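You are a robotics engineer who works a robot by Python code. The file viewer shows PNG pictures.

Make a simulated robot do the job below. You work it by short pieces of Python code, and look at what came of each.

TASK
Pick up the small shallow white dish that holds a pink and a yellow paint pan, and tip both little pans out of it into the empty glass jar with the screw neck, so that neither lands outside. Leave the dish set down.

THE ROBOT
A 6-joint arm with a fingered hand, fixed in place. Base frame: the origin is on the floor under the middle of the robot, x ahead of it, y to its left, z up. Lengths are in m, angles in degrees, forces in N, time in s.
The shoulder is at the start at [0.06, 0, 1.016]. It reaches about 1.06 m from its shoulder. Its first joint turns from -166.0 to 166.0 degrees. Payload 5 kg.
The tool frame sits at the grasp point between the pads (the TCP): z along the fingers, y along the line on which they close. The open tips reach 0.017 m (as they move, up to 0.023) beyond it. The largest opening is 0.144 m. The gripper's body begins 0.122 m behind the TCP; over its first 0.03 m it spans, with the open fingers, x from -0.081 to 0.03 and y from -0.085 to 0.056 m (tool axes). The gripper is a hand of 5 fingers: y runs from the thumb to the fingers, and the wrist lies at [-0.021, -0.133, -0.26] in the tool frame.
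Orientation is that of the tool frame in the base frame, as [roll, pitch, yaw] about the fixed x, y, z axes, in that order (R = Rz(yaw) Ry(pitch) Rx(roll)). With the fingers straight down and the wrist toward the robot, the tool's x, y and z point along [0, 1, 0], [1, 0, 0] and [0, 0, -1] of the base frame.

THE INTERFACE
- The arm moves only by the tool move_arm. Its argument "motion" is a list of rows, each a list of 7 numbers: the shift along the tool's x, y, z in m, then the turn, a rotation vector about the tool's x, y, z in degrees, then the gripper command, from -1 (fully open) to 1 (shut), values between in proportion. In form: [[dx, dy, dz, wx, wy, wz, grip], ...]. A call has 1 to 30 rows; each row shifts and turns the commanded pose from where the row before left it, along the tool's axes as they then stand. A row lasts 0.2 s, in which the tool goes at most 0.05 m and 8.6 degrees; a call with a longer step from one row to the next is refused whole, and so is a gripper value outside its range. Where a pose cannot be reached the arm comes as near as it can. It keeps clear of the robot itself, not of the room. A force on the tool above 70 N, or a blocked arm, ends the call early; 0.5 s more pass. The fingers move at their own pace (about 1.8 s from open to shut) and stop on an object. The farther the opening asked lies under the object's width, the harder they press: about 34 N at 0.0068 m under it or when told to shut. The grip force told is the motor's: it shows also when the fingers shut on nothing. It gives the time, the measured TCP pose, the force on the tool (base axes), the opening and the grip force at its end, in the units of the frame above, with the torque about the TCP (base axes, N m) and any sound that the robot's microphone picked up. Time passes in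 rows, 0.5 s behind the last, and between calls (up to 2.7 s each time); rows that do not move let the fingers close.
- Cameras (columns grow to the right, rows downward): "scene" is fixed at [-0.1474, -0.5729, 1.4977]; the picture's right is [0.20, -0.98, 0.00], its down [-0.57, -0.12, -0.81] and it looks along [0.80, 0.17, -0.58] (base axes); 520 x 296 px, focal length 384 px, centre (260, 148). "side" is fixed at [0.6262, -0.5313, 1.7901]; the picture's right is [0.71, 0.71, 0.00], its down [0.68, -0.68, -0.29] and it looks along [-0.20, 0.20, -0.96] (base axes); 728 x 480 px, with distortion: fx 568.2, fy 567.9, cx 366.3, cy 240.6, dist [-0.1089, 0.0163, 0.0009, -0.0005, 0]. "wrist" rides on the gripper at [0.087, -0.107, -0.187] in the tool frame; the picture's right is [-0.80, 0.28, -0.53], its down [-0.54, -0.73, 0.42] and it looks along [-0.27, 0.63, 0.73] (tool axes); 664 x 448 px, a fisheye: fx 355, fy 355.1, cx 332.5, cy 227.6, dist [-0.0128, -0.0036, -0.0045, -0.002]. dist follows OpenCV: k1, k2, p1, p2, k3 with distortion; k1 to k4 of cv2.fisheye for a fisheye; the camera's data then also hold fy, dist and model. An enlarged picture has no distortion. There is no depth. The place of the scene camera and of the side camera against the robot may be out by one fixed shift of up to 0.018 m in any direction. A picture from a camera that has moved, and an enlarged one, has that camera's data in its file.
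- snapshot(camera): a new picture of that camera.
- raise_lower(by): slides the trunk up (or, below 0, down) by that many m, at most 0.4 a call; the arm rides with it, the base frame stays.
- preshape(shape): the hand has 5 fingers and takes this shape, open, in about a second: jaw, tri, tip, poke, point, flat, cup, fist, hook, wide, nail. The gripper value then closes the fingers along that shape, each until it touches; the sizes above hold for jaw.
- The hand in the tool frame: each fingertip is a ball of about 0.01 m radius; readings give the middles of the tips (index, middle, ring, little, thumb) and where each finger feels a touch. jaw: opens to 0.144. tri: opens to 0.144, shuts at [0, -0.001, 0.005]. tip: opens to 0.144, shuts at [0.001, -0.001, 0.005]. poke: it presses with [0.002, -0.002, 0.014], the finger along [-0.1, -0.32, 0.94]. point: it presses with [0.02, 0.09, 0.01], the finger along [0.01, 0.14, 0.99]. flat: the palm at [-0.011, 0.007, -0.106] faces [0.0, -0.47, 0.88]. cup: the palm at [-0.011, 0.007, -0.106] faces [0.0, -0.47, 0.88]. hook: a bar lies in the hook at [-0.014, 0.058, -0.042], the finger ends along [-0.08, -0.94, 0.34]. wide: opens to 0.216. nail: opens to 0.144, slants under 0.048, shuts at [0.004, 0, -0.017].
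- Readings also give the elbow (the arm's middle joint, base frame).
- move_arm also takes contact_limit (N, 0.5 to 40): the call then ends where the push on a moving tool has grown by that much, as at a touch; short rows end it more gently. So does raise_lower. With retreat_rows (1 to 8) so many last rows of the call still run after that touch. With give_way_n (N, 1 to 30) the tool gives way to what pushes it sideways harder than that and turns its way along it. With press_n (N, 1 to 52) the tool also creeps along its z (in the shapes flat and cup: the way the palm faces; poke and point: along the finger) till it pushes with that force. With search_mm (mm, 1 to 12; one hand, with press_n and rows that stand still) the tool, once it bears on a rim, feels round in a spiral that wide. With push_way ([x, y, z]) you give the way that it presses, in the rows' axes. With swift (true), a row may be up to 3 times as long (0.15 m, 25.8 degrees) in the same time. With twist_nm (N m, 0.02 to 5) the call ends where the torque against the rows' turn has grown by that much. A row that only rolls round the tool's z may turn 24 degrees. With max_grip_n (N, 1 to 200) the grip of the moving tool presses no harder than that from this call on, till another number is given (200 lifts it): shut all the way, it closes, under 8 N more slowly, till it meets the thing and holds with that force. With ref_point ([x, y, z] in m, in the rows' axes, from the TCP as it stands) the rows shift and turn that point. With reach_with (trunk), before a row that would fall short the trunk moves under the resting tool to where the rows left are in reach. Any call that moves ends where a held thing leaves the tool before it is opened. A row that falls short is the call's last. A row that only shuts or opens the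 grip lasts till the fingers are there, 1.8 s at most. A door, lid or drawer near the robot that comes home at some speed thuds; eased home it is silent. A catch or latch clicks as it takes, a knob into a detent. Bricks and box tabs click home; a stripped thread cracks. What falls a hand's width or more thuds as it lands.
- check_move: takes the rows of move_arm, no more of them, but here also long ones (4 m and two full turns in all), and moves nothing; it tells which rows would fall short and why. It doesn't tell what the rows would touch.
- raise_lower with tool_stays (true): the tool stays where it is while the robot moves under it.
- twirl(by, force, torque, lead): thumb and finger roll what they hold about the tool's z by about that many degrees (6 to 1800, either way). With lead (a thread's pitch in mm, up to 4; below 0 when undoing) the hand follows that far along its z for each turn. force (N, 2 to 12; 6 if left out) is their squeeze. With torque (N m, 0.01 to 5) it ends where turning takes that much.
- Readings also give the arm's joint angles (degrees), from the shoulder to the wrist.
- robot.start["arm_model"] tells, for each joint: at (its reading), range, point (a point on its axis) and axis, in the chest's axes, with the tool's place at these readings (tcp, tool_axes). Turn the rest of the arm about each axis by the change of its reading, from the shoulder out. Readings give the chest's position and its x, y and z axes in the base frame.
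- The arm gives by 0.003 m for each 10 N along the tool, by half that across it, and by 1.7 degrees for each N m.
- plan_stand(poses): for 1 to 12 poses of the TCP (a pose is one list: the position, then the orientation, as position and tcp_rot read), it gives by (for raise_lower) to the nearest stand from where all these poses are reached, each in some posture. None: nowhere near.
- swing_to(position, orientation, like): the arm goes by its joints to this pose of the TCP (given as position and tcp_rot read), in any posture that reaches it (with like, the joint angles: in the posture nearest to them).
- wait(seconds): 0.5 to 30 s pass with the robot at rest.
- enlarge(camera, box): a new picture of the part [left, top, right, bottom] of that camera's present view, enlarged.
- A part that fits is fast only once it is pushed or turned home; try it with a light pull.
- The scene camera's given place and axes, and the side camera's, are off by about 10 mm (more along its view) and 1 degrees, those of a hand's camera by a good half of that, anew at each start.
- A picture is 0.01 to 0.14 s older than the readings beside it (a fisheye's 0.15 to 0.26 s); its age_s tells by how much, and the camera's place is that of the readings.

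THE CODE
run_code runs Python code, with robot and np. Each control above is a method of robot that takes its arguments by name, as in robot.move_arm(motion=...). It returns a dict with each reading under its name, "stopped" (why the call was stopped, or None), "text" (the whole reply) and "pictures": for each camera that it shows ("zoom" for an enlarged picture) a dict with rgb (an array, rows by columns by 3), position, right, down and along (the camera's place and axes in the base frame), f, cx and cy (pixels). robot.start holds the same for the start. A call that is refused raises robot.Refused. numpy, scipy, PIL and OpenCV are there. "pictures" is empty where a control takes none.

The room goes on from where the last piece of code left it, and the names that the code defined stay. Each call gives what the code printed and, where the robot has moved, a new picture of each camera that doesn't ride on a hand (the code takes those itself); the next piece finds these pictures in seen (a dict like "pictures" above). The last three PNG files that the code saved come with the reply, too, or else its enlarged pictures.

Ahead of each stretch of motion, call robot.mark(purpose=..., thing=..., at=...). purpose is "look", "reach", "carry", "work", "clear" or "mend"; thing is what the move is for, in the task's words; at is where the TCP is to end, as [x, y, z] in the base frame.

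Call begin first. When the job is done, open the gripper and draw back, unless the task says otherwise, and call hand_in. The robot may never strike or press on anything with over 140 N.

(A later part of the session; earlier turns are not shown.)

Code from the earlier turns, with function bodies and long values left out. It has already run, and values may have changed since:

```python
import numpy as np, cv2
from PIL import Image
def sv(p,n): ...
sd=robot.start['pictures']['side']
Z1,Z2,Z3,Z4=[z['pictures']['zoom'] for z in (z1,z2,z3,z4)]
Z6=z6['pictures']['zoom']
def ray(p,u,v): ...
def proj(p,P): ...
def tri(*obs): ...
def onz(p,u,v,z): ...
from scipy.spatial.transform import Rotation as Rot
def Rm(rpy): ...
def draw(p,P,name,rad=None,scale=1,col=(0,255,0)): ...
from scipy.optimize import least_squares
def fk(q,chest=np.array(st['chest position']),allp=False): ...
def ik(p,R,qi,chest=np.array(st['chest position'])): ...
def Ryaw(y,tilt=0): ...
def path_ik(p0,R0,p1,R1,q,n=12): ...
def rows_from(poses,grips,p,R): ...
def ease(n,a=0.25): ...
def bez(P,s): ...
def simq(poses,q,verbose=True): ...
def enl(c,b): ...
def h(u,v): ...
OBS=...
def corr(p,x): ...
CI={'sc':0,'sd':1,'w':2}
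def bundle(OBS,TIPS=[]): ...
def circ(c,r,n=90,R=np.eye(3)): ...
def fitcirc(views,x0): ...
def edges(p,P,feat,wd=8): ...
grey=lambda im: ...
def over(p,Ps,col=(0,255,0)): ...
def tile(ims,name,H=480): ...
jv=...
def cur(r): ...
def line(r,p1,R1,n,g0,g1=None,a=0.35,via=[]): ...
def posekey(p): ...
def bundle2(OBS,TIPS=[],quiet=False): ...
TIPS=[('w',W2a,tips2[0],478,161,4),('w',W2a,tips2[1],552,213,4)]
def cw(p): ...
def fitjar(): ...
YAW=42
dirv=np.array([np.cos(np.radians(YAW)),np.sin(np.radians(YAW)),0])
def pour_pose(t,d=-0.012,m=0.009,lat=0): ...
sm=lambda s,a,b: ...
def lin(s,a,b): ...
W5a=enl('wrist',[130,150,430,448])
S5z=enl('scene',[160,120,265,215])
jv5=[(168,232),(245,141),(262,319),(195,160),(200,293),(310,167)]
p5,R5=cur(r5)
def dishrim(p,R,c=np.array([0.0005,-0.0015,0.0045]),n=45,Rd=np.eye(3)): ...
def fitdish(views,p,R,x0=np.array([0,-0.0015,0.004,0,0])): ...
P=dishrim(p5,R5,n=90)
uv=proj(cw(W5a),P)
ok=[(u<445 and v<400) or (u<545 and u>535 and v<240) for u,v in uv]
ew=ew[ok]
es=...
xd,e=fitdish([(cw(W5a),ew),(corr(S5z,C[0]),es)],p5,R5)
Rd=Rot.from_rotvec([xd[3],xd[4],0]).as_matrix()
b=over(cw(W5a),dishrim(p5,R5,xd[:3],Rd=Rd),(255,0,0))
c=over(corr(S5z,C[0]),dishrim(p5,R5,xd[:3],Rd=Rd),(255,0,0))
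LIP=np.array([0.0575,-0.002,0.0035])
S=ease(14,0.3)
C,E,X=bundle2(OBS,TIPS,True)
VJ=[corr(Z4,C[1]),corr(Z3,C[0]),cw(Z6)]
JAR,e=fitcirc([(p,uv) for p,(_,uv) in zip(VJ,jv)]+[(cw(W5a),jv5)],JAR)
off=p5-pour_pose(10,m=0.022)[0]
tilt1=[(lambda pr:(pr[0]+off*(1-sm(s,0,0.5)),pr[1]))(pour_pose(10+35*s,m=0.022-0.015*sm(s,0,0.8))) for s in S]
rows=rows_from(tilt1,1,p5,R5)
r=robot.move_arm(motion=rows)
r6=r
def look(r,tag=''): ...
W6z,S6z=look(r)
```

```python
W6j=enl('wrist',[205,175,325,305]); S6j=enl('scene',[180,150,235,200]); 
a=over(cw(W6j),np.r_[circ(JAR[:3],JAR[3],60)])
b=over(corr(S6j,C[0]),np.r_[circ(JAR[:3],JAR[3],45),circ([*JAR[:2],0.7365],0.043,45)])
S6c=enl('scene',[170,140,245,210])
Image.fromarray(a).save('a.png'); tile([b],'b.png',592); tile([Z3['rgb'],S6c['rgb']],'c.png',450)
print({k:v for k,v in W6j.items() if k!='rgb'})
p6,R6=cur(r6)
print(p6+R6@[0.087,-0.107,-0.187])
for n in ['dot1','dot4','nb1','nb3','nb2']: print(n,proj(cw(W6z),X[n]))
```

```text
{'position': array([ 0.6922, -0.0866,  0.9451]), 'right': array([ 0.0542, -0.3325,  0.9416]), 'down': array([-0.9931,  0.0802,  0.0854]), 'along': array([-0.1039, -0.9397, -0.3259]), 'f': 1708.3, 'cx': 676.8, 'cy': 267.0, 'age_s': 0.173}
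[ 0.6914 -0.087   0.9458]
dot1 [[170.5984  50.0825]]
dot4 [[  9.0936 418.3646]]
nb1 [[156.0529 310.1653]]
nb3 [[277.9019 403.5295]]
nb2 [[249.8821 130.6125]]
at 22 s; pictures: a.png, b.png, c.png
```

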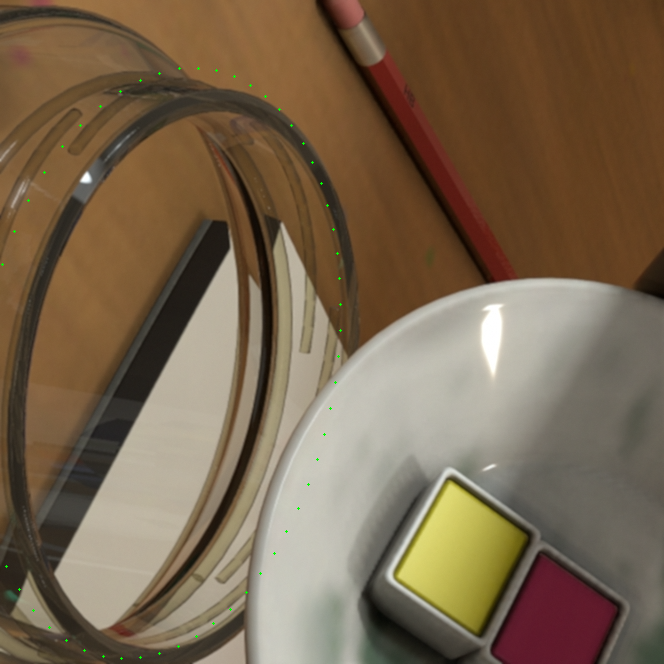

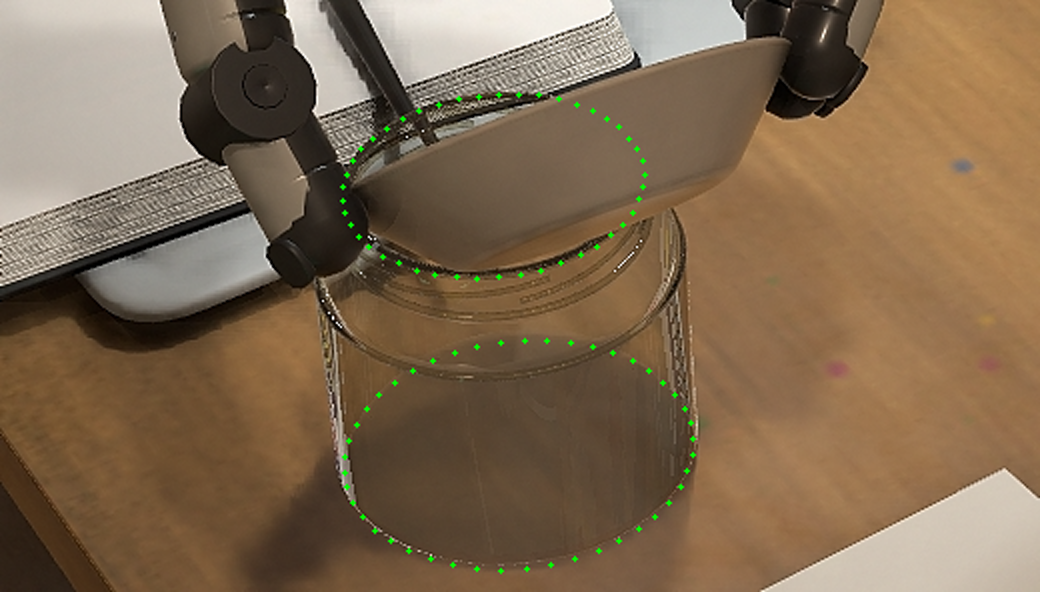

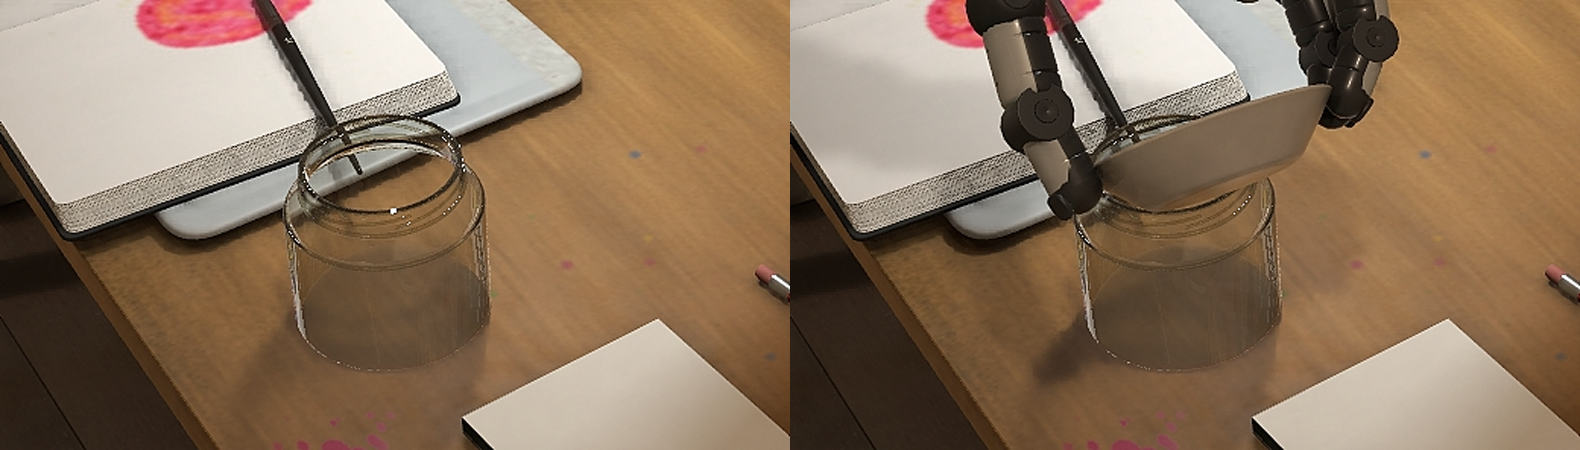

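```python
for n,(u,v) in {'dot1':(176,54),'dot4':(18,421),'nb3':(283,404.5)}.items(): OBS[n].append(('w',W6z,u,v))
OBS['nb2'].append(('w',W6j,282,221)); OBS['dot4'].append(('w',W5a,215,470))
C,E,X=bundle2(OBS,TIPS,True)
jv6=[(7,450),(30,285),(80,178),(140,113),(205,87),(270,103),(325,170),(355,275),(25,570),(60,635),(200,655)]
VJ=[corr(Z4,C[1]),corr(Z3,C[0]),cw(Z6)]
JAR,e=fitcirc([(p,uv) for p,(_,uv) in zip(VJ,jv)]+[(cw(W5a),jv5),(cw(W6j),jv6)],JAR);print('jar',JAR,e)
JW,e=fitcirc([(cw(W5a),jv5),(cw(W6j),jv6)],JAR);print('jar (wrist only)',JW,e)
P=dishrim(p6,R6,xd[:3],90,Rd); ew=edges(cw(W6z),P,grey,8); uv=proj(cw(W6z),P)
ew=ew[[(u<400 and v<215) or (u<275 and 290<v<370) for u,v in uv]]
es=np.array([h(*a) for a in [(659,183),(620,187),(570,200),(520,216),(470,235),(420,257),(385,275)]])
xd6,e=fitdish([(cw(W6z),ew),(corr(S6z,C[0]),es)],p6,R6,xd); print(xd6[:3],np.degrees(xd6[3:]),e)
Rd6=Rot.from_rotvec([xd6[3],xd6[4],0]).as_matrix(); L6=xd6[:3]+Rd6@[0.0546,0,0]; print('lip',L6)
L=p6+R6@L6-JAR[:3]; print('lip rel. jar: along %.4f lateral %.4f up %.4f'%(L@dirv,L@np.cross([0,0,1],dirv),L[2]))
a=cw(W6z); a['rgb']=over(a,dishrim(p6,R6,xd6[:3],Rd=Rd6),(255,0,0)); a=over(a,circ(JAR[:3],JAR[3],60))
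b=corr(S6z,C[0]); b['rgb']=over(b,dishrim(p6,R6,xd6[:3],Rd=Rd6),(255,0,0)); b=over(b,circ(JAR[:3],JAR[3],45))
tile([a,b],'a.png',600)
```

```text
rms 0.6647104216119892
[[ 6.48 11.39  2.13  0.33  0.15 -0.38]
 [-2.22  8.48 16.85  0.64 -0.22 -0.21]
 [-0.02  1.59 -2.6   0.33 -0.3  -0.96]]
(np.float64(0.251), np.float64(-0.1434), np.float64(1.3095)) [0.4 0.1 0.1] [ 0.01  0.06 -0.01]
(np.float64(0.5638), np.float64(-0.6575), np.float64(1.0483)) [-1.6 -0.8  0.8] [ 0.03  0.   -0.  ]
(np.float64(0.5653), np.float64(-0.6551), np.float64(1.0125)) [ 0.8 -0.1 -0.4] [ 0.    0.05 -0.01]
(np.float64(0.5701), np.float64(-0.6523), np.float64(1.1172)) [ 1.2  0.6 -0.4] [-0.02  0.01  0.02]
(np.float64(0.6252), np.float64(-0.1473), np.float64(1.0451)) [-0.2 -0.1 -0.1] [ 0.02 -0.02  0.  ]
(np.float64(0.6922), np.float64(-0.0866), np.float64(0.9451)) [-0.5 -0.1 -0.1] [ 0.01 -0.09 -0.02]
pink [ 0.4201 -0.6498  0.8161] [1.4 1.1 2. ]
yellow [ 0.4391 -0.6705  0.8159] [1.5 1.3 2. ]
knot [ 0.479  -0.721   0.7998] [1.8 1.5 2.2]
dot1 [ 0.7002 -0.3277  0.7401] [1.3 2.5 1.9]
brush [ 0.7183 -0.2222  0.7646] [1.8 2.6 2.2]
jar [ 0.653  -0.2589  0.8242  0.0354] 0.6644222841358863
jar (wrist only) [ 0.6532 -0.2584  0.8244  0.0351] 0.3656200984740509
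[ 0.004  -0.0025  0.001 ] [ 0.8075 -2.7095] 0.2318080819836523
lip [ 0.0586 -0.0026  0.0036]
lip rel. jar: along -0.0113 lateral -0.0023 up 0.0068
at 22 s; pictures: a.png
```

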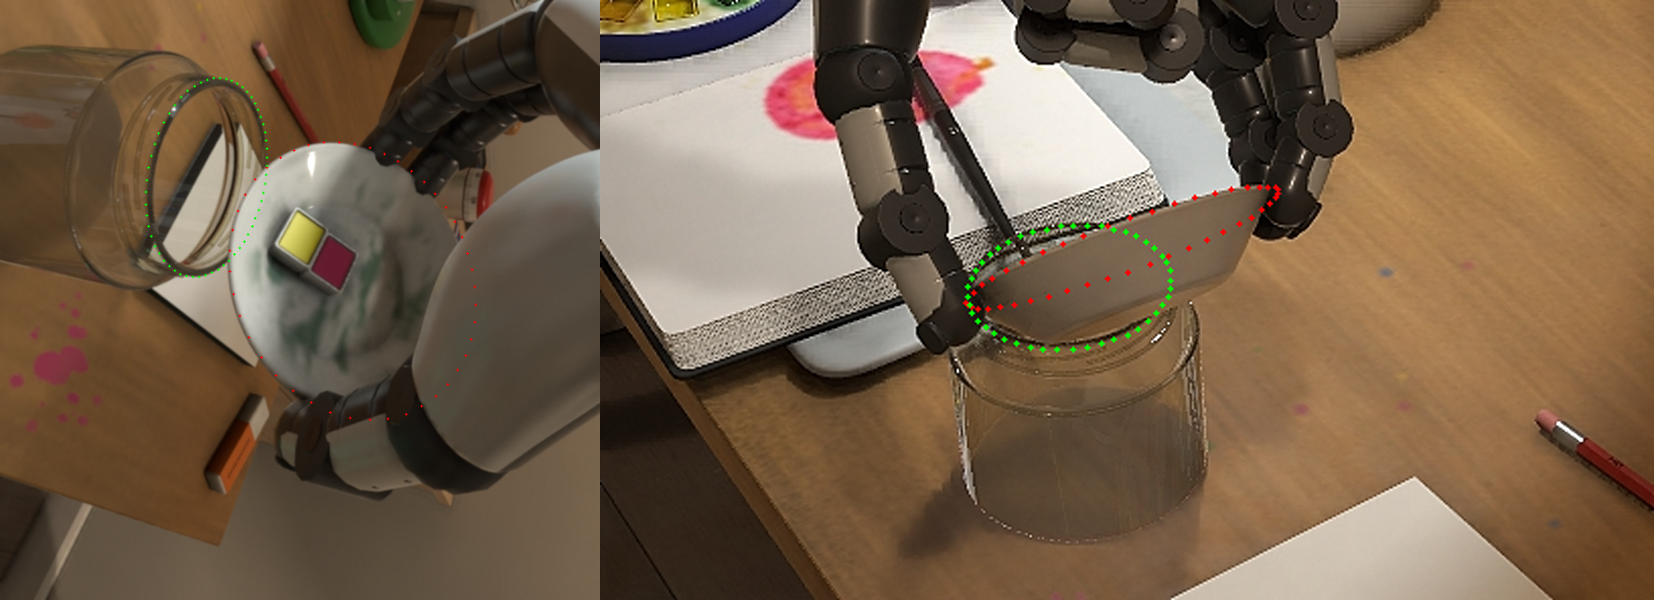

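```python
LIP=np.array([0.0585,-0.0025,0.0036])
def pp2(t,d=-0.012,hh=0.008,lat=0):
    R=Ryaw(YAW,t); return JAR[:3]+dirv*d+np.cross([0,0,1],dirv)*lat+[0,0,hh]-R@LIP,R
def tilt_rows(r,t0,t1,n,**k):
    p,R=cur(r); off=p-pp2(t0,**k)[0]
    ps=[(lambda pr:(pr[0]+off*(1-sm(s,0,0.4)),pr[1]))(pp2(t0+(t1-t0)*s,**k)) for s in ease(n,0.2)]
    return rows_from(ps,1,p,R),ps[-1][0]
rows,pe=tilt_rows(r6,45,68,18)
robot.mark(purpose='work',thing='tip the paint pans from the dish into the glass jar',at=[float(a) for a in pe])
r=robot.move_arm(motion=rows); print(r['text']); r7=r
xd,Rd=xd6,Rd6
W7z,S7z=look(r)
```

```text
t: 26.1
position: [0.6324, -0.2816, 0.8881]
tcp_rot: [-179.4, 68.1, 42.4]
wrist_force: [0.3, 0.3, -0.9]
wrist_torque: [-0.03, 0.02, 0.0]
grip_width: 0.0964
finger_force: 19.7
shape: tri
fingertips: [[0.0136, 0.0571, 0.0056], [-0.0119, 0.0557, 0.0062], [-0.0355, -0.0069, -0.093], [-0.0523, -0.0079, -0.0992], [-0.0001, -0.0624, 0.0041]]
touch: [[0.0111, 0.0503, 0.0033], [-0.0101, 0.0496, 0.0049], -, -, [0.0021, -0.0557, 0.0018]]
joint angles: [2.3, 50.5, 0.0, 74.6, -104.0, 103.0, 16.8]
elbow: [0.3578, -0.0108, 1.21]
joints allow a turn about the tool's z of: [50.0, -90.0]
trunk travel left (down, up): [-0.425, 0.165]
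chest position: [0.001, 0.0002, 1.0153]
chest axes: [[1.0, 0.0, -0.0018], [0.0, 1.0, -0.0001], [0.0018, 0.0001, 1.0]]
lip rel. jar: along -0.0121 lateral -0.0004 up 0.0083
at 26 s; pictures: scene, side, a.png, b.png
```

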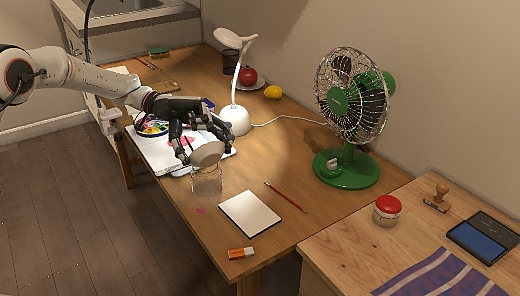

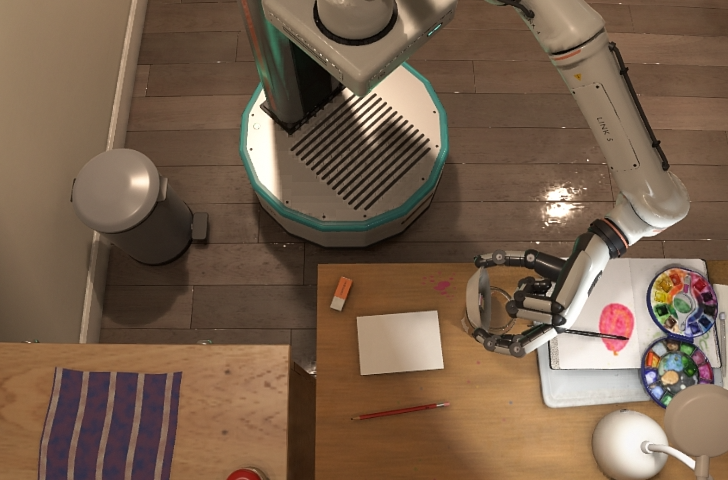

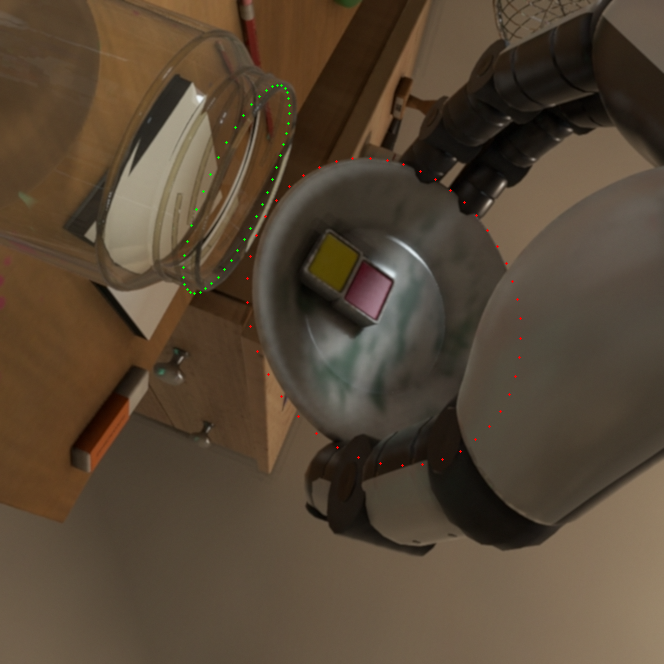

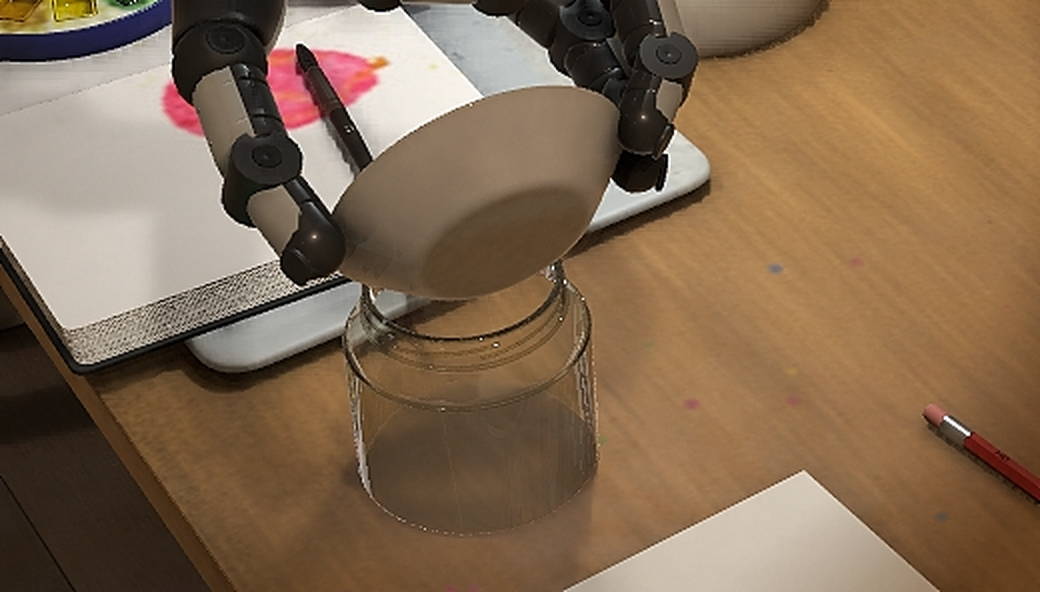

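```python
rows,pe=tilt_rows(r7,68,81,14,hh=0.0035,d=-0.012)
robot.mark(purpose='work',thing='tip the paint pans from the dish into the glass jar',at=[float(a) for a in pe])
r=robot.move_arm(motion=rows); print(r['text']); r8=r
W8z,S8z=look(r)
D8=enl('side',[440,255,560,365]); sv(D8,'c.png')
```

```text
t: 29.1
position: [0.6409, -0.2733, 0.886]
tcp_rot: [179.7, 81.3, 41.9]
wrist_force: [0.4, 0.1, -0.3]
wrist_torque: [-0.03, 0.01, -0.01]
grip_width: 0.0964
finger_force: 20.1
shape: tri
fingertips: [[0.0136, 0.0571, 0.0056], [-0.0119, 0.0557, 0.0062], [-0.0355, -0.0069, -0.093], [-0.0523, -0.0079, -0.0992], [-0.0001, -0.0624, 0.0041]]
touch: [[0.0108, 0.0515, 0.0027], [-0.0096, 0.0496, 0.0054], -, -, [0.0021, -0.0556, 0.0017]]
joint angles: [0.3, 59.7, 0.0, 67.0, -116.6, 115.0, 5.0]
elbow: [0.3852, -0.0033, 1.1595]
joints allow a turn about the tool's z of: [40.0, -80.0]
trunk travel left (down, up): [-0.425, 0.165]
chest position: [0.0011, 0.0002, 1.0153]
chest axes: [[1.0, 0.0, -0.0019], [0.0, 1.0, -0.0001], [0.0019, 0.0001, 1.0]]
lip rel. jar: along -0.0134 lateral -0.0001 up 0.0034
at 29 s; pictures: scene, side, a.png, b.png, c.png
```

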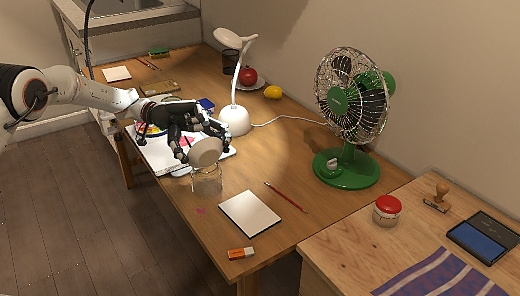

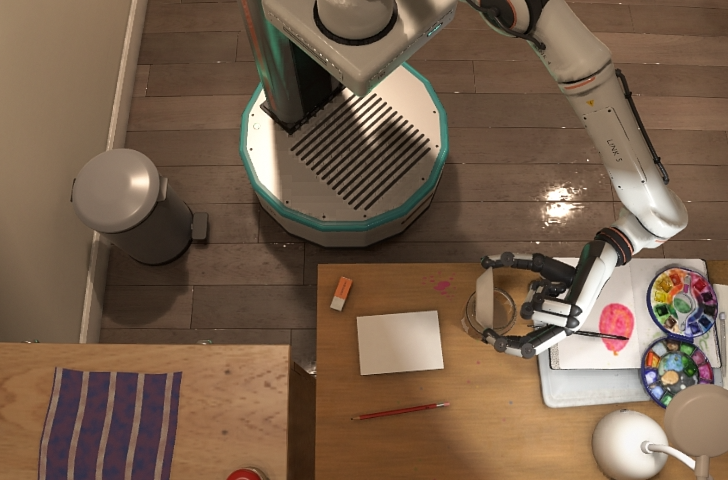

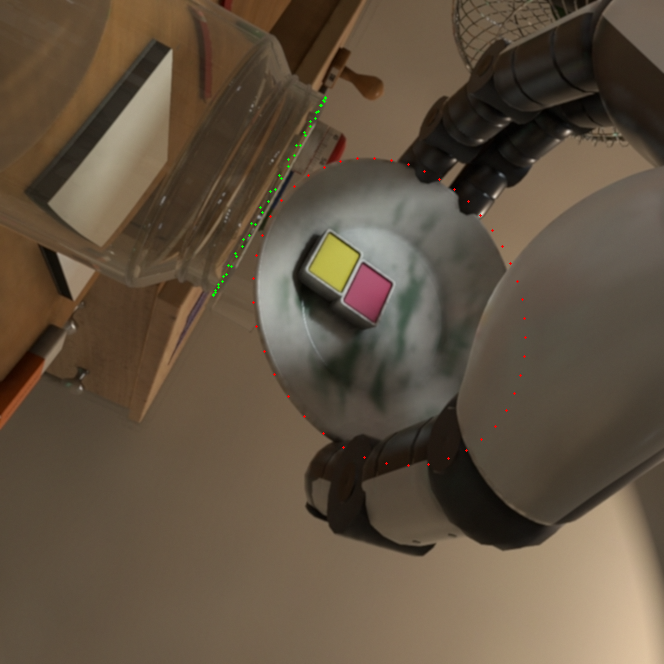

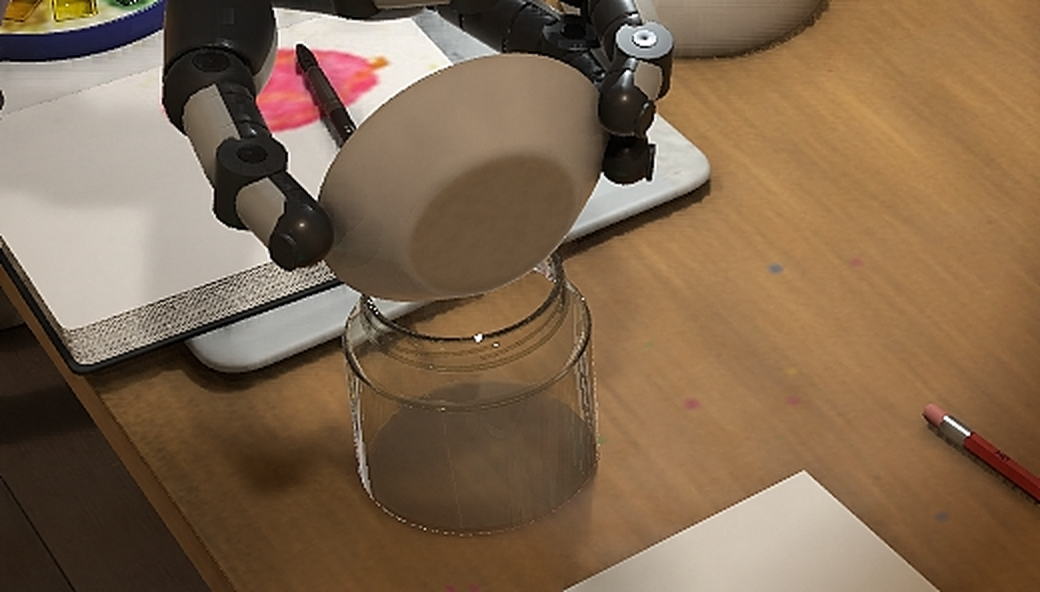

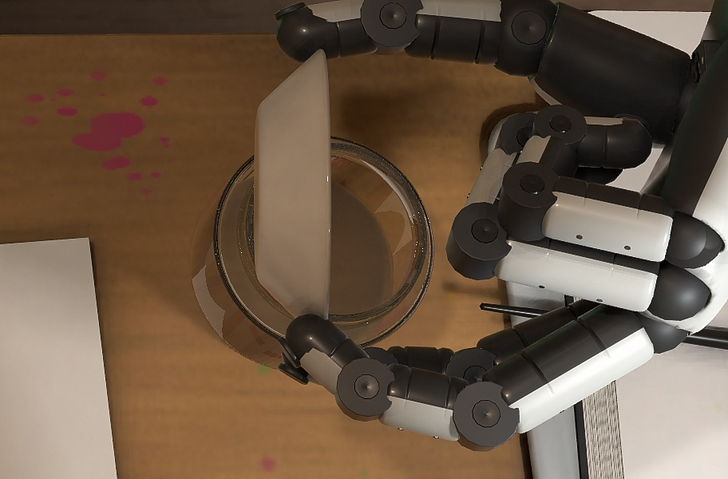

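```python
sdc=corr(sd,C[1])
e0=onz(sdc,318,264,0.74); e1=onz(sdc,540,263,0.74); ed=(e1-e0)/np.linalg.norm(e1-e0); en=np.cross([0,0,1],ed)
print('desk edge',e0,ed,'book front corner',(onz(sdc,544,258,0.765)-e0)@en,(onz(sdc,705,260,0.765)-e0)@en)
def pp3(t,y,d=-0.012,hh=0.0035):
    R=Ryaw(y,t); dv=np.array([np.cos(np.radians(y)),np.sin(np.radians(y)),0])
    return JAR[:3]+dv*d+[0,0,hh]-R@LIP,R
p8,R8=cur(r8); S=ease(20,0.2); off=p8-pp3(81.2,42)[0]
ps=[(lambda pr:(pr[0]+off*(1-sm(s,0,0.4)),pr[1]))(pp3(81.2+15*s,42+22*lin(s,0,0.85))) for s in S]
o=simq(ps,np.array(r8['joint angles']),False)
for (p,R),q in list(zip(ps,o))[::3]+[(ps[-1],o[-1])]:
    cam=p+R@[0.087,-0.107,-0.187]; print(q.round(0),'cam z %.3f out %.3f'%(cam[2],(cam-e0)@en),'wrist',p+R@[-0.021,-0.133,-0.26],'elbow',fk(q[:7],allp=True)[1][2])
rows=rows_from(ps,1,p8,R8); print(robot.check_move(motion=rows)['text'])
print(simq([pp3(t,64) for t in (100,105,110,115)],o[-1,:7],False).round(0))
```

```text
desk edge [ 0.3636 -0.4056  0.74  ] [0.7025 0.7117 0.    ] book front corner 0.0028274926501469766 -0.003082908245373023
[   0.   60.    0.   66. -117.  115.    4.    0.] cam z 0.828 out -0.009 wrist [ 0.74   -0.0042  0.9458] elbow [ 0.387  -0.0018  1.1566]
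[  -0.   60.    0.   68. -118.  114.    5.    0.] cam z 0.821 out -0.000 wrist [0.7312 0.0028 0.9367] elbow [0.3857 0.0016 1.1597]
[  -1.   58.    0.   74. -121.  111.    8.    0.] cam z 0.812 out 0.015 wrist [0.7118 0.0128 0.9251] elbow [0.3812 0.0065 1.1695]
[  -2.   56.    0.   80. -124.  108.   12.    0.] cam z 0.804 out 0.031 wrist [0.6874 0.0208 0.9132] elbow [0.3754 0.0107 1.1808]
[  -2.   55.    0.   85. -128.  106.   16.    0.] cam z 0.795 out 0.044 wrist [0.6641 0.0259 0.9011] elbow [0.3708 0.0136 1.1891]
[  -3.   54.    0.   88. -132.  106.   17.    0.] cam z 0.786 out 0.052 wrist [0.6482 0.0288 0.8888] elbow [0.3696 0.0155 1.1911]
[  -3.   56.    0.   88. -134.  108.   16.    0.] cam z 0.779 out 0.052 wrist [0.6491 0.0307 0.8791] elbow [0.3735 0.0166 1.184 ]
[  -3.   56.    0.   88. -134.  108.   15.    0.] cam z 0.779 out 0.052 wrist [0.6491 0.0308 0.8783] elbow [0.3738 0.0167 1.1834]
every row is in reach
fingertips at the last pose, as now bent (base frame): [[0.703, -0.293, 0.873], [0.703, -0.29, 0.898], [0.692, -0.172, 0.911], [0.694, -0.164, 0.926], [0.598, -0.238, 0.885]]
[[  -3.   58.    0.   86. -138.  112.   12.    0.]
 [  -3.   61.    0.   84. -143.  117.    8.    0.]
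 [  -3.   64.    0.   82. -148.  122.    3.    0.]
 [  -3.   67.    0.   81. -154.  126.   -2.    0.]]
at 29 s; pictures: scene, side
```

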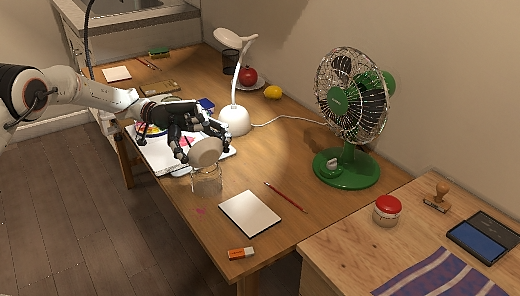

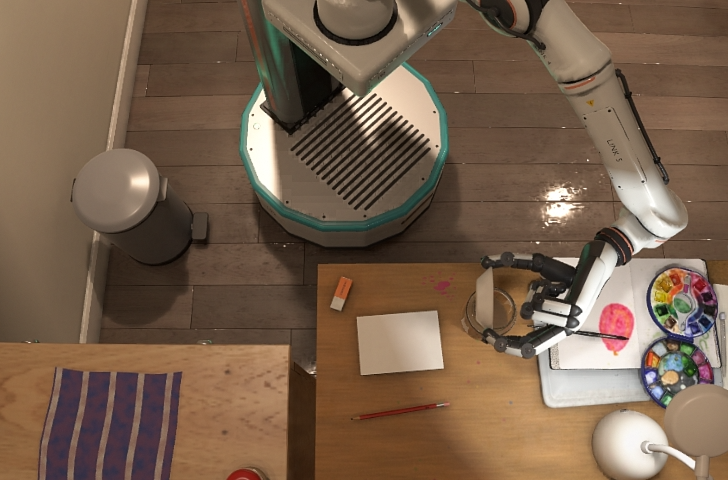

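```python
robot.mark(purpose='work',thing='tip the paint pans from the dish into the glass jar',at=[float(a) for a in ps[-1][0]])
r=robot.move_arm(motion=rows); print(r['text']); r9=r
YAW=64; dirv=np.array([np.cos(np.radians(YAW)),np.sin(np.radians(YAW)),0])
W9z,S9z=look(r)
D9=enl('side',[440,255,560,365]); sv(D9,'c.png')
```

```text
t: 33.5
position: [0.6549, -0.2603, 0.8847]
tcp_rot: [1.1, 84.0, -114.8]
wrist_force: [0.3, 0.5, -1.0]
wrist_torque: [0.03, 0.01, 0.01]
grip_width: 0.0969
finger_force: 20.0
shape: tri
fingertips: [[0.0124, 0.0576, 0.0059], [-0.0119, 0.0557, 0.0062], [-0.0355, -0.0069, -0.093], [-0.0523, -0.0079, -0.0992], [0.0013, -0.0634, 0.0039]]
touch: [[0.0117, 0.0511, 0.0041], [-0.0103, 0.0495, 0.0047], -, -, [0.0023, -0.0548, 0.0019]]
joint angles: [-3.1, 55.1, 0.0, 88.3, -134.0, 108.2, 15.8]
elbow: [0.3715, 0.0163, 1.1865]
joints allow a turn about the tool's z of: [30.0, -100.0]
trunk travel left (down, up): [-0.425, 0.165]
chest position: [0.0009, 0.0004, 1.0154]
chest axes: [[1.0, 0.0, -0.0016], [0.0, 1.0, -0.0003], [0.0016, 0.0003, 1.0]]
heard: thud
lip rel. jar: along -0.0102 lateral 0.0001 up 0.0027
at 34 s; pictures: scene, side, a.png, b.png, c.png
```

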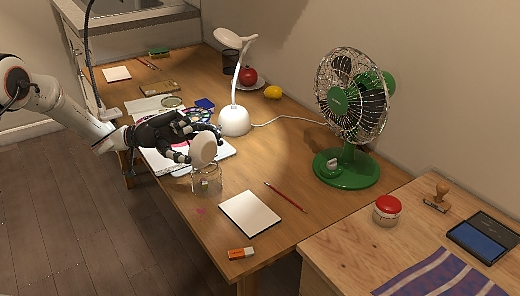

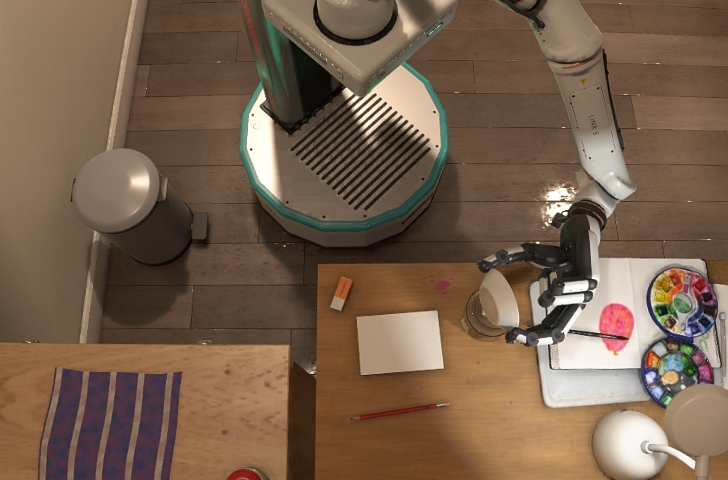

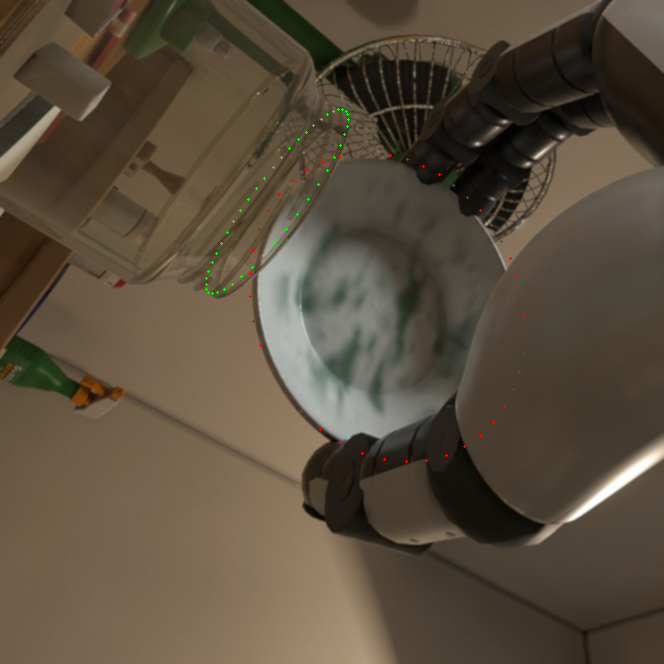

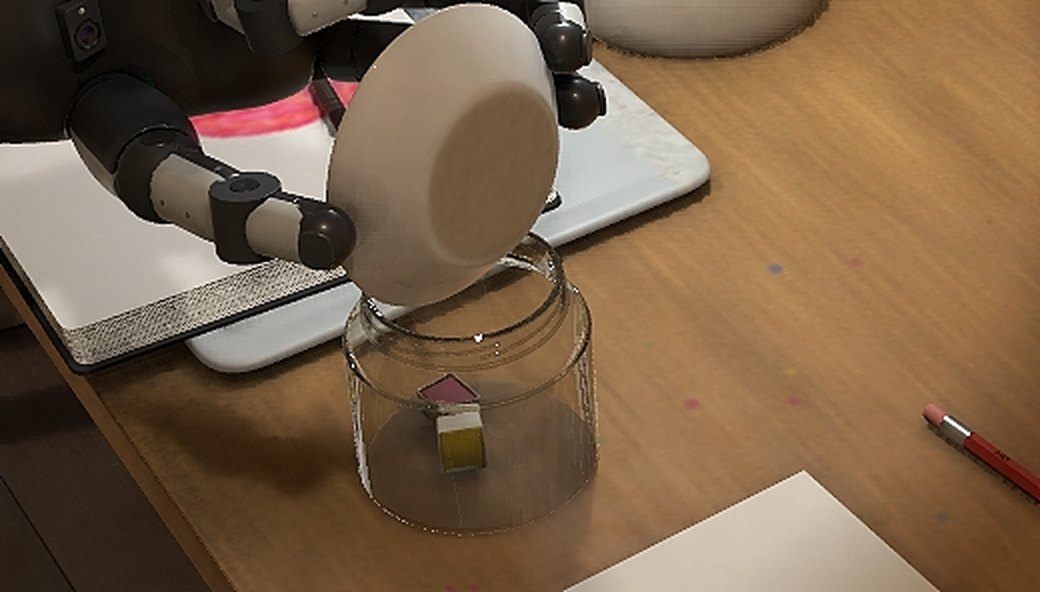

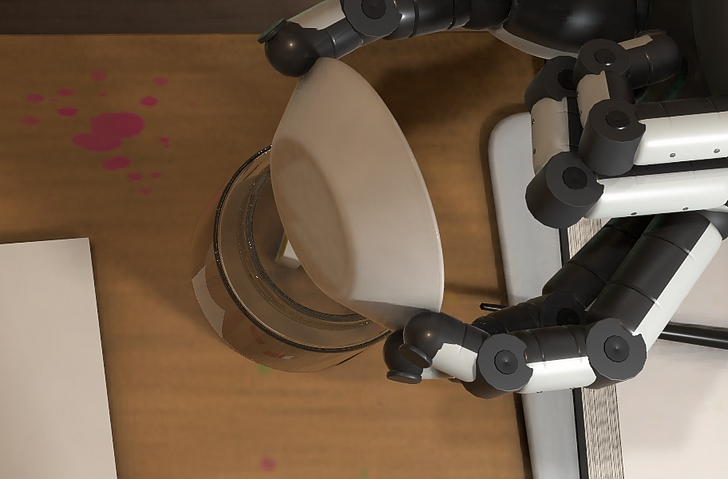

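```python
p9,R9=cur(r9)
home=np.array([0.4256,-0.6598,0.836])
S=ease(30,0.16)
P=[p9,p9+[0,0,0.07],p9+[-0.03,-0.04,0.04],np.array([0.50,-0.52,0.92]),home+[0,0,0.075],home]
R_off=Ryaw(64,96).T@R9
back=[]
for s in S:
    R=Ryaw(64-(64+48.4)*lin(s,0.08,0.97),96*(1-lin(s,0,0.72)))@Rot.from_rotvec(Rot.from_matrix(R_off).as_rotvec()*(1-s)).as_matrix()
    back.append((bez(P,s),R))
o=simq(back,np.array(r9['joint angles']),False)
for (p,R),q in zip(back,o):
    cam=p+R@[0.087,-0.107,-0.187]; low=min(dishrim(p,R,xd[:3])[:,2].min(),circ(p+R@[0.003,-0.002,0.027],0.033,30,R)[:,2].min())
    print(p,q.round(0),'cam',cam.round(3),'low %.3f'%low)
rows=rows_from(back,1,p9,R9); a=np.array(rows); print(np.linalg.norm(a[:,:3],axis=1).max(),np.linalg.norm(a[:,3:6],axis=1).max())
print(robot.check_move(motion=rows)['text'])
```

```text
[ 0.6549 -0.2603  0.8868] [  -3.   55.    0.   88. -134.  108.   16.    0.] cam [ 0.636 -0.054  0.782] low 0.829
[ 0.6547 -0.2605  0.8925] [  -3.   54.    0.   88. -132.  106.   16.    0.] cam [ 0.637 -0.052  0.792] low 0.834
[ 0.654  -0.2615  0.9002] [  -3.   51.    0.   89. -130.  104.   18.    0.] cam [ 0.638 -0.049  0.807] low 0.842
[ 0.6523 -0.264   0.9081] [  -3.   49.    0.   90. -127.  101.   19.    0.] cam [ 0.64  -0.047  0.826] low 0.849
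[ 0.6494 -0.2685  0.9148] [  -2.   47.    0.   89. -122.   99.   19.    0.] cam [ 0.651 -0.046  0.847] low 0.856
[ 0.6451 -0.2752  0.9198] [  -1.   45.    0.   87. -116.   97.   19.    0.] cam [ 0.662 -0.049  0.869] low 0.862
[ 0.6395 -0.2841  0.9234] [   1.   44.    0.   85. -111.   96.   19.    0.] cam [ 0.673 -0.056  0.892] low 0.867
[ 0.6326 -0.2953  0.9258] [   3.   43.    0.   83. -105.   94.   20.    0.] cam [ 0.685 -0.069  0.914] low 0.871
[ 0.6245 -0.3087  0.9271] [   5.   41.    0.   81. -100.   93.   21.    0.] cam [ 0.695 -0.087  0.937] low 0.875
[ 0.6151 -0.3243  0.9276] [  8.  40.   0.  80. -94.  92.  22.   0.] cam [ 0.703 -0.111  0.96 ] low 0.878
[ 0.6046 -0.342   0.9275] [ 12.  39.   0.  79. -89.  90.  24.   0.] cam [ 0.707 -0.141  0.982] low 0.882
[ 0.5931 -0.3616  0.9267] [ 15.  38.   0.  78. -84.  88.  27.   0.] cam [ 0.708 -0.175  1.002] low 0.882
[ 0.5807 -0.3828  0.9255] [ 19.  36.   0.  78. -79.  86.  31.   0.] cam [ 0.706 -0.212  1.021] low 0.882
[ 0.5677 -0.4053  0.9238] [ 23.  35.   0.  78. -75.  83.  35.   0.] cam [ 0.699 -0.251  1.038] low 0.882
[ 0.5541 -0.4289  0.9218] [ 27.  34.   0.  78. -71.  80.  39.   0.] cam [ 0.688 -0.292  1.053] low 0.882
[ 0.5403 -0.4531  0.9193] [ 30.  33.   0.  79. -67.  78.  44.   0.] cam [ 0.674 -0.332  1.066] low 0.882
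[ 0.5263 -0.4778  0.9166] [ 34.  33.   0.  80. -64.  75.  49.   0.] cam [ 0.658 -0.371  1.075] low 0.881
[ 0.5124 -0.5024  0.9134] [ 37.  32.   0.  80. -62.  72.  54.   0.] cam [ 0.641 -0.408  1.082] low 0.881
[ 0.4989 -0.5265  0.9097] [ 40.  33.   0.  80. -61.  70.  59.   0.] cam [ 0.624 -0.443  1.087] low 0.879
[ 0.4859 -0.5498  0.9056] [ 43.  33.   0.  79. -60.  69.  64.   0.] cam [ 0.608 -0.476  1.089] low 0.877
[ 0.4736 -0.5719  0.9008] [ 45.  35.   0.  78. -60.  69.  68.   0.] cam [ 0.595 -0.507  1.088] low 0.874
[ 0.4623 -0.5923  0.8953] [ 46.  38.   0.  74. -61.  73.  69.   0.] cam [ 0.589 -0.538  1.082] low 0.868
[ 0.4522 -0.6107  0.889 ] [ 48.  41.   0.  69. -62.  76.  69.   0.] cam [ 0.583 -0.567  1.076] low 0.862
[ 0.4435 -0.6267  0.8817] [ 49.  45.   0.  65. -62.  80.  70.   0.] cam [ 0.577 -0.593  1.069] low 0.855
[ 0.4363 -0.6399  0.8733] [ 50.  48.   0.  60. -63.  83.  70.   0.] cam [ 0.572 -0.616  1.06 ] low 0.846
[ 0.4309 -0.65    0.8637] [ 50.  51.   0.  56. -64.  86.  71.   0.] cam [ 0.568 -0.634  1.051] low 0.837
[ 0.4275 -0.6562  0.8536] [ 51.  53.   0.  53. -65.  89.  71.   0.] cam [ 0.565 -0.647  1.041] low 0.827
[ 0.426  -0.659   0.8446] [ 51.  55.   0.  52. -65.  89.  72.   0.] cam [ 0.564 -0.653  1.032] low 0.818
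[ 0.4256 -0.6597  0.8383] [ 51.  55.   0.  52. -65.  89.  73.   0.] cam [ 0.563 -0.654  1.025] low 0.811
[ 0.4256 -0.6598  0.836 ] [ 51.  56.   0.  52. -65.  89.  73.   0.] cam [ 0.563 -0.654  1.023] low 0.809
0.028452010970722082 8.423646444857939
every row is in reach
fingertips at the last pose, as now bent (base frame): [[0.39, -0.707, 0.83], [0.375, -0.689, 0.83], [0.405, -0.63, 0.929], [0.396, -0.616, 0.936], [0.473, -0.62, 0.832]]
at 34 s; pictures: scene, side
```

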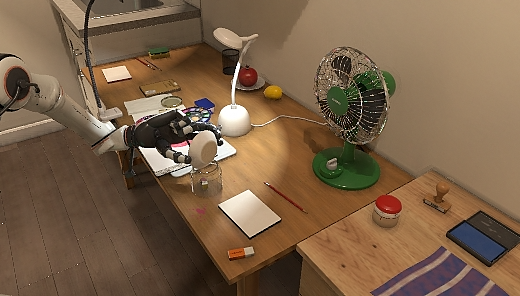

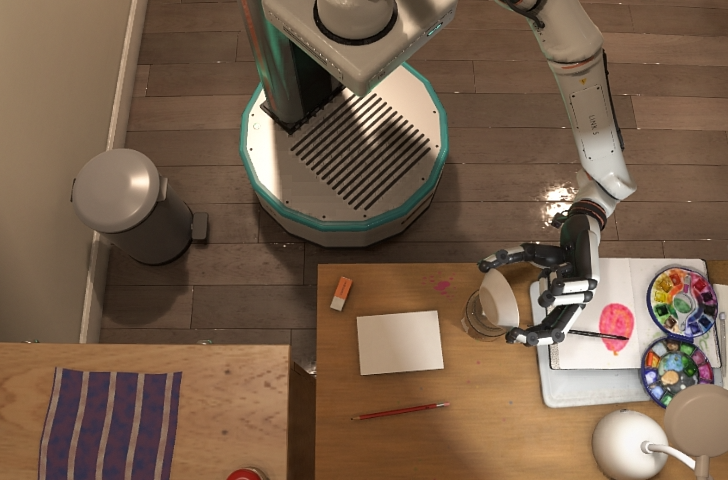

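```python
robot.mark(purpose='carry',thing='small shallow white dish',at=[0.4256,-0.6598,0.825])
r=robot.move_arm(motion=rows); print(r['text']); r10=r
p,R=cur(r)
Wz=enl('wrist',[210,160,470,440]); Sz=enl('scene',[305,200,405,290]); Dz=enl('side',[450,275,530,350])
a=over(cw(Wz),dishrim(p,R,xd[:3],Rd=Rd),(255,0,0)); b=over(corr(Sz,C[0]),dishrim(p,R,xd[:3],Rd=Rd),(255,0,0))
tile([a,b],'a.png',592); sv(Dz,'b.png')
```

```text
t: 40.0
position: [0.425, -0.6622, 0.835]
tcp_rot: [179.7, 0.2, -48.1]
wrist_force: [-0.4, -0.3, -0.6]
wrist_torque: [0.02, 0.02, 0.0]
grip_width: 0.0964
finger_force: 20.2
shape: tri
fingertips: [[0.0124, 0.0576, 0.0059], [-0.0119, 0.0557, 0.0062], [-0.0355, -0.0069, -0.093], [-0.0523, -0.0079, -0.0992], [0.0007, -0.0631, 0.0047]]
touch: [[0.0107, 0.0506, 0.0034], [-0.0105, 0.0488, 0.005], -, -, [0.0021, -0.0552, 0.0002]]
joint angles: [51.0, 55.1, 0.0, 53.0, -64.8, 88.2, 73.2]
elbow: [0.257, -0.2436, 1.1849]
joints allow a turn about the tool's z of: [20.0, -60.0]
trunk travel left (down, up): [-0.425, 0.165]
chest position: [0.0018, -0.0017, 1.0155]
chest axes: [[1.0, 0.0, -0.0009], [0.0, 1.0, 0.0015], [0.0009, -0.0015, 1.0]]
at 40 s; pictures: scene, side, a.png, b.png
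```

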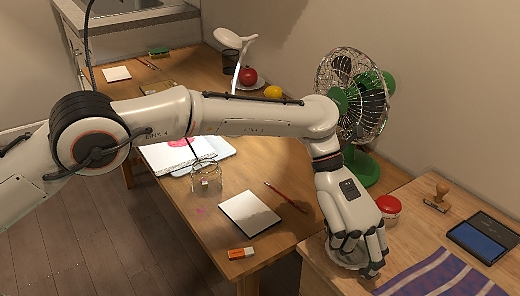

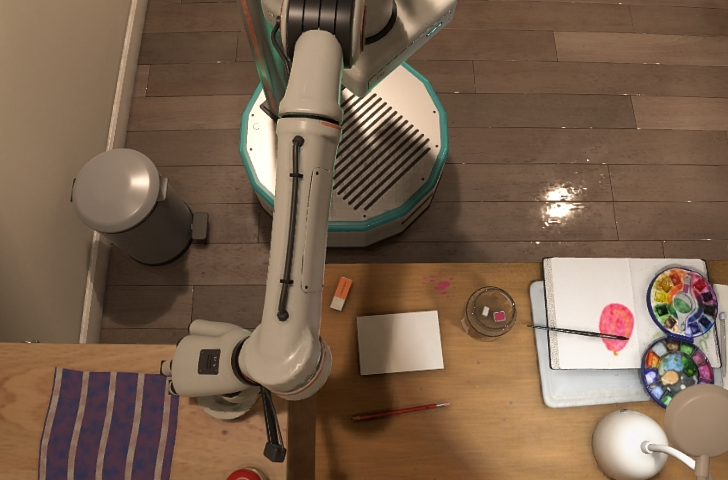

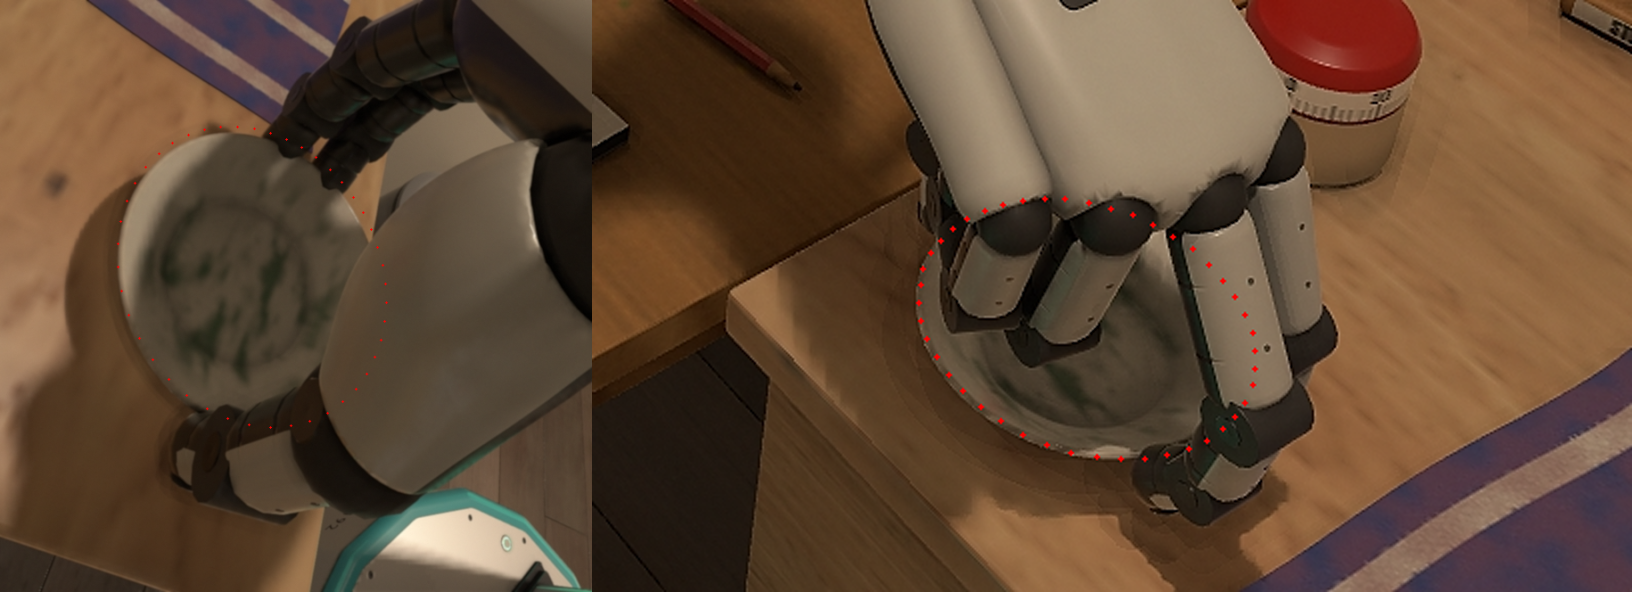

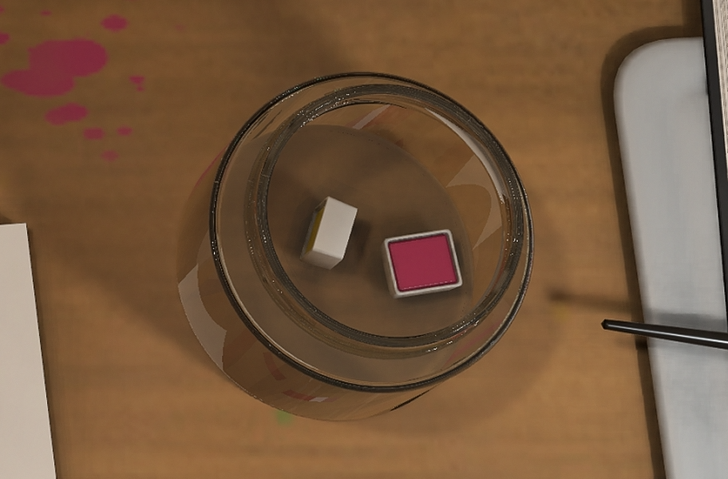

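```python
r=robot.move_arm(motion=[[0,0,d,0,0,0,1] for d in (0.003,0.003,0.002,0.002,0.0015,0.0015)],contact_limit=3); print(r['text']); r11=r
```

```text
t: 41.9
position: [0.4242, -0.6623, 0.8243]
tcp_rot: [179.8, 0.1, -48.3]
wrist_force: [-0.3, 0.2, 0.6]
wrist_torque: [0.0, 0.0, 0.04]
grip_width: 0.0965
finger_force: 20.1
shape: tri
fingertips: [[0.0124, 0.0576, 0.0059], [-0.0119, 0.0557, 0.0062], [-0.0355, -0.0069, -0.093], [-0.0523, -0.0079, -0.0992], [0.0007, -0.0631, 0.0047]]
touch: [[0.011, 0.0513, 0.0033], [-0.0096, 0.0491, 0.0049], -, -, [0.0017, -0.0547, 0.0011]]
joint angles: [51.0, 55.6, 0.0, 53.5, -64.6, 87.2, 74.3]
elbow: [0.2579, -0.2457, 1.1838]
joints allow a turn about the tool's z of: [20.0, -60.0]
trunk travel left (down, up): [-0.425, 0.165]
chest position: [0.0018, -0.0016, 1.0154]
chest axes: [[1.0, 0.0, -0.0009], [0.0, 1.0, 0.0015], [0.0009, -0.0015, 1.0]]
stopped in row 6: the force on the tool changed by as much as was asked; the commanded pose now lies on the row's line, as far along as the tool got
at 42 s; pictures: scene, side
```

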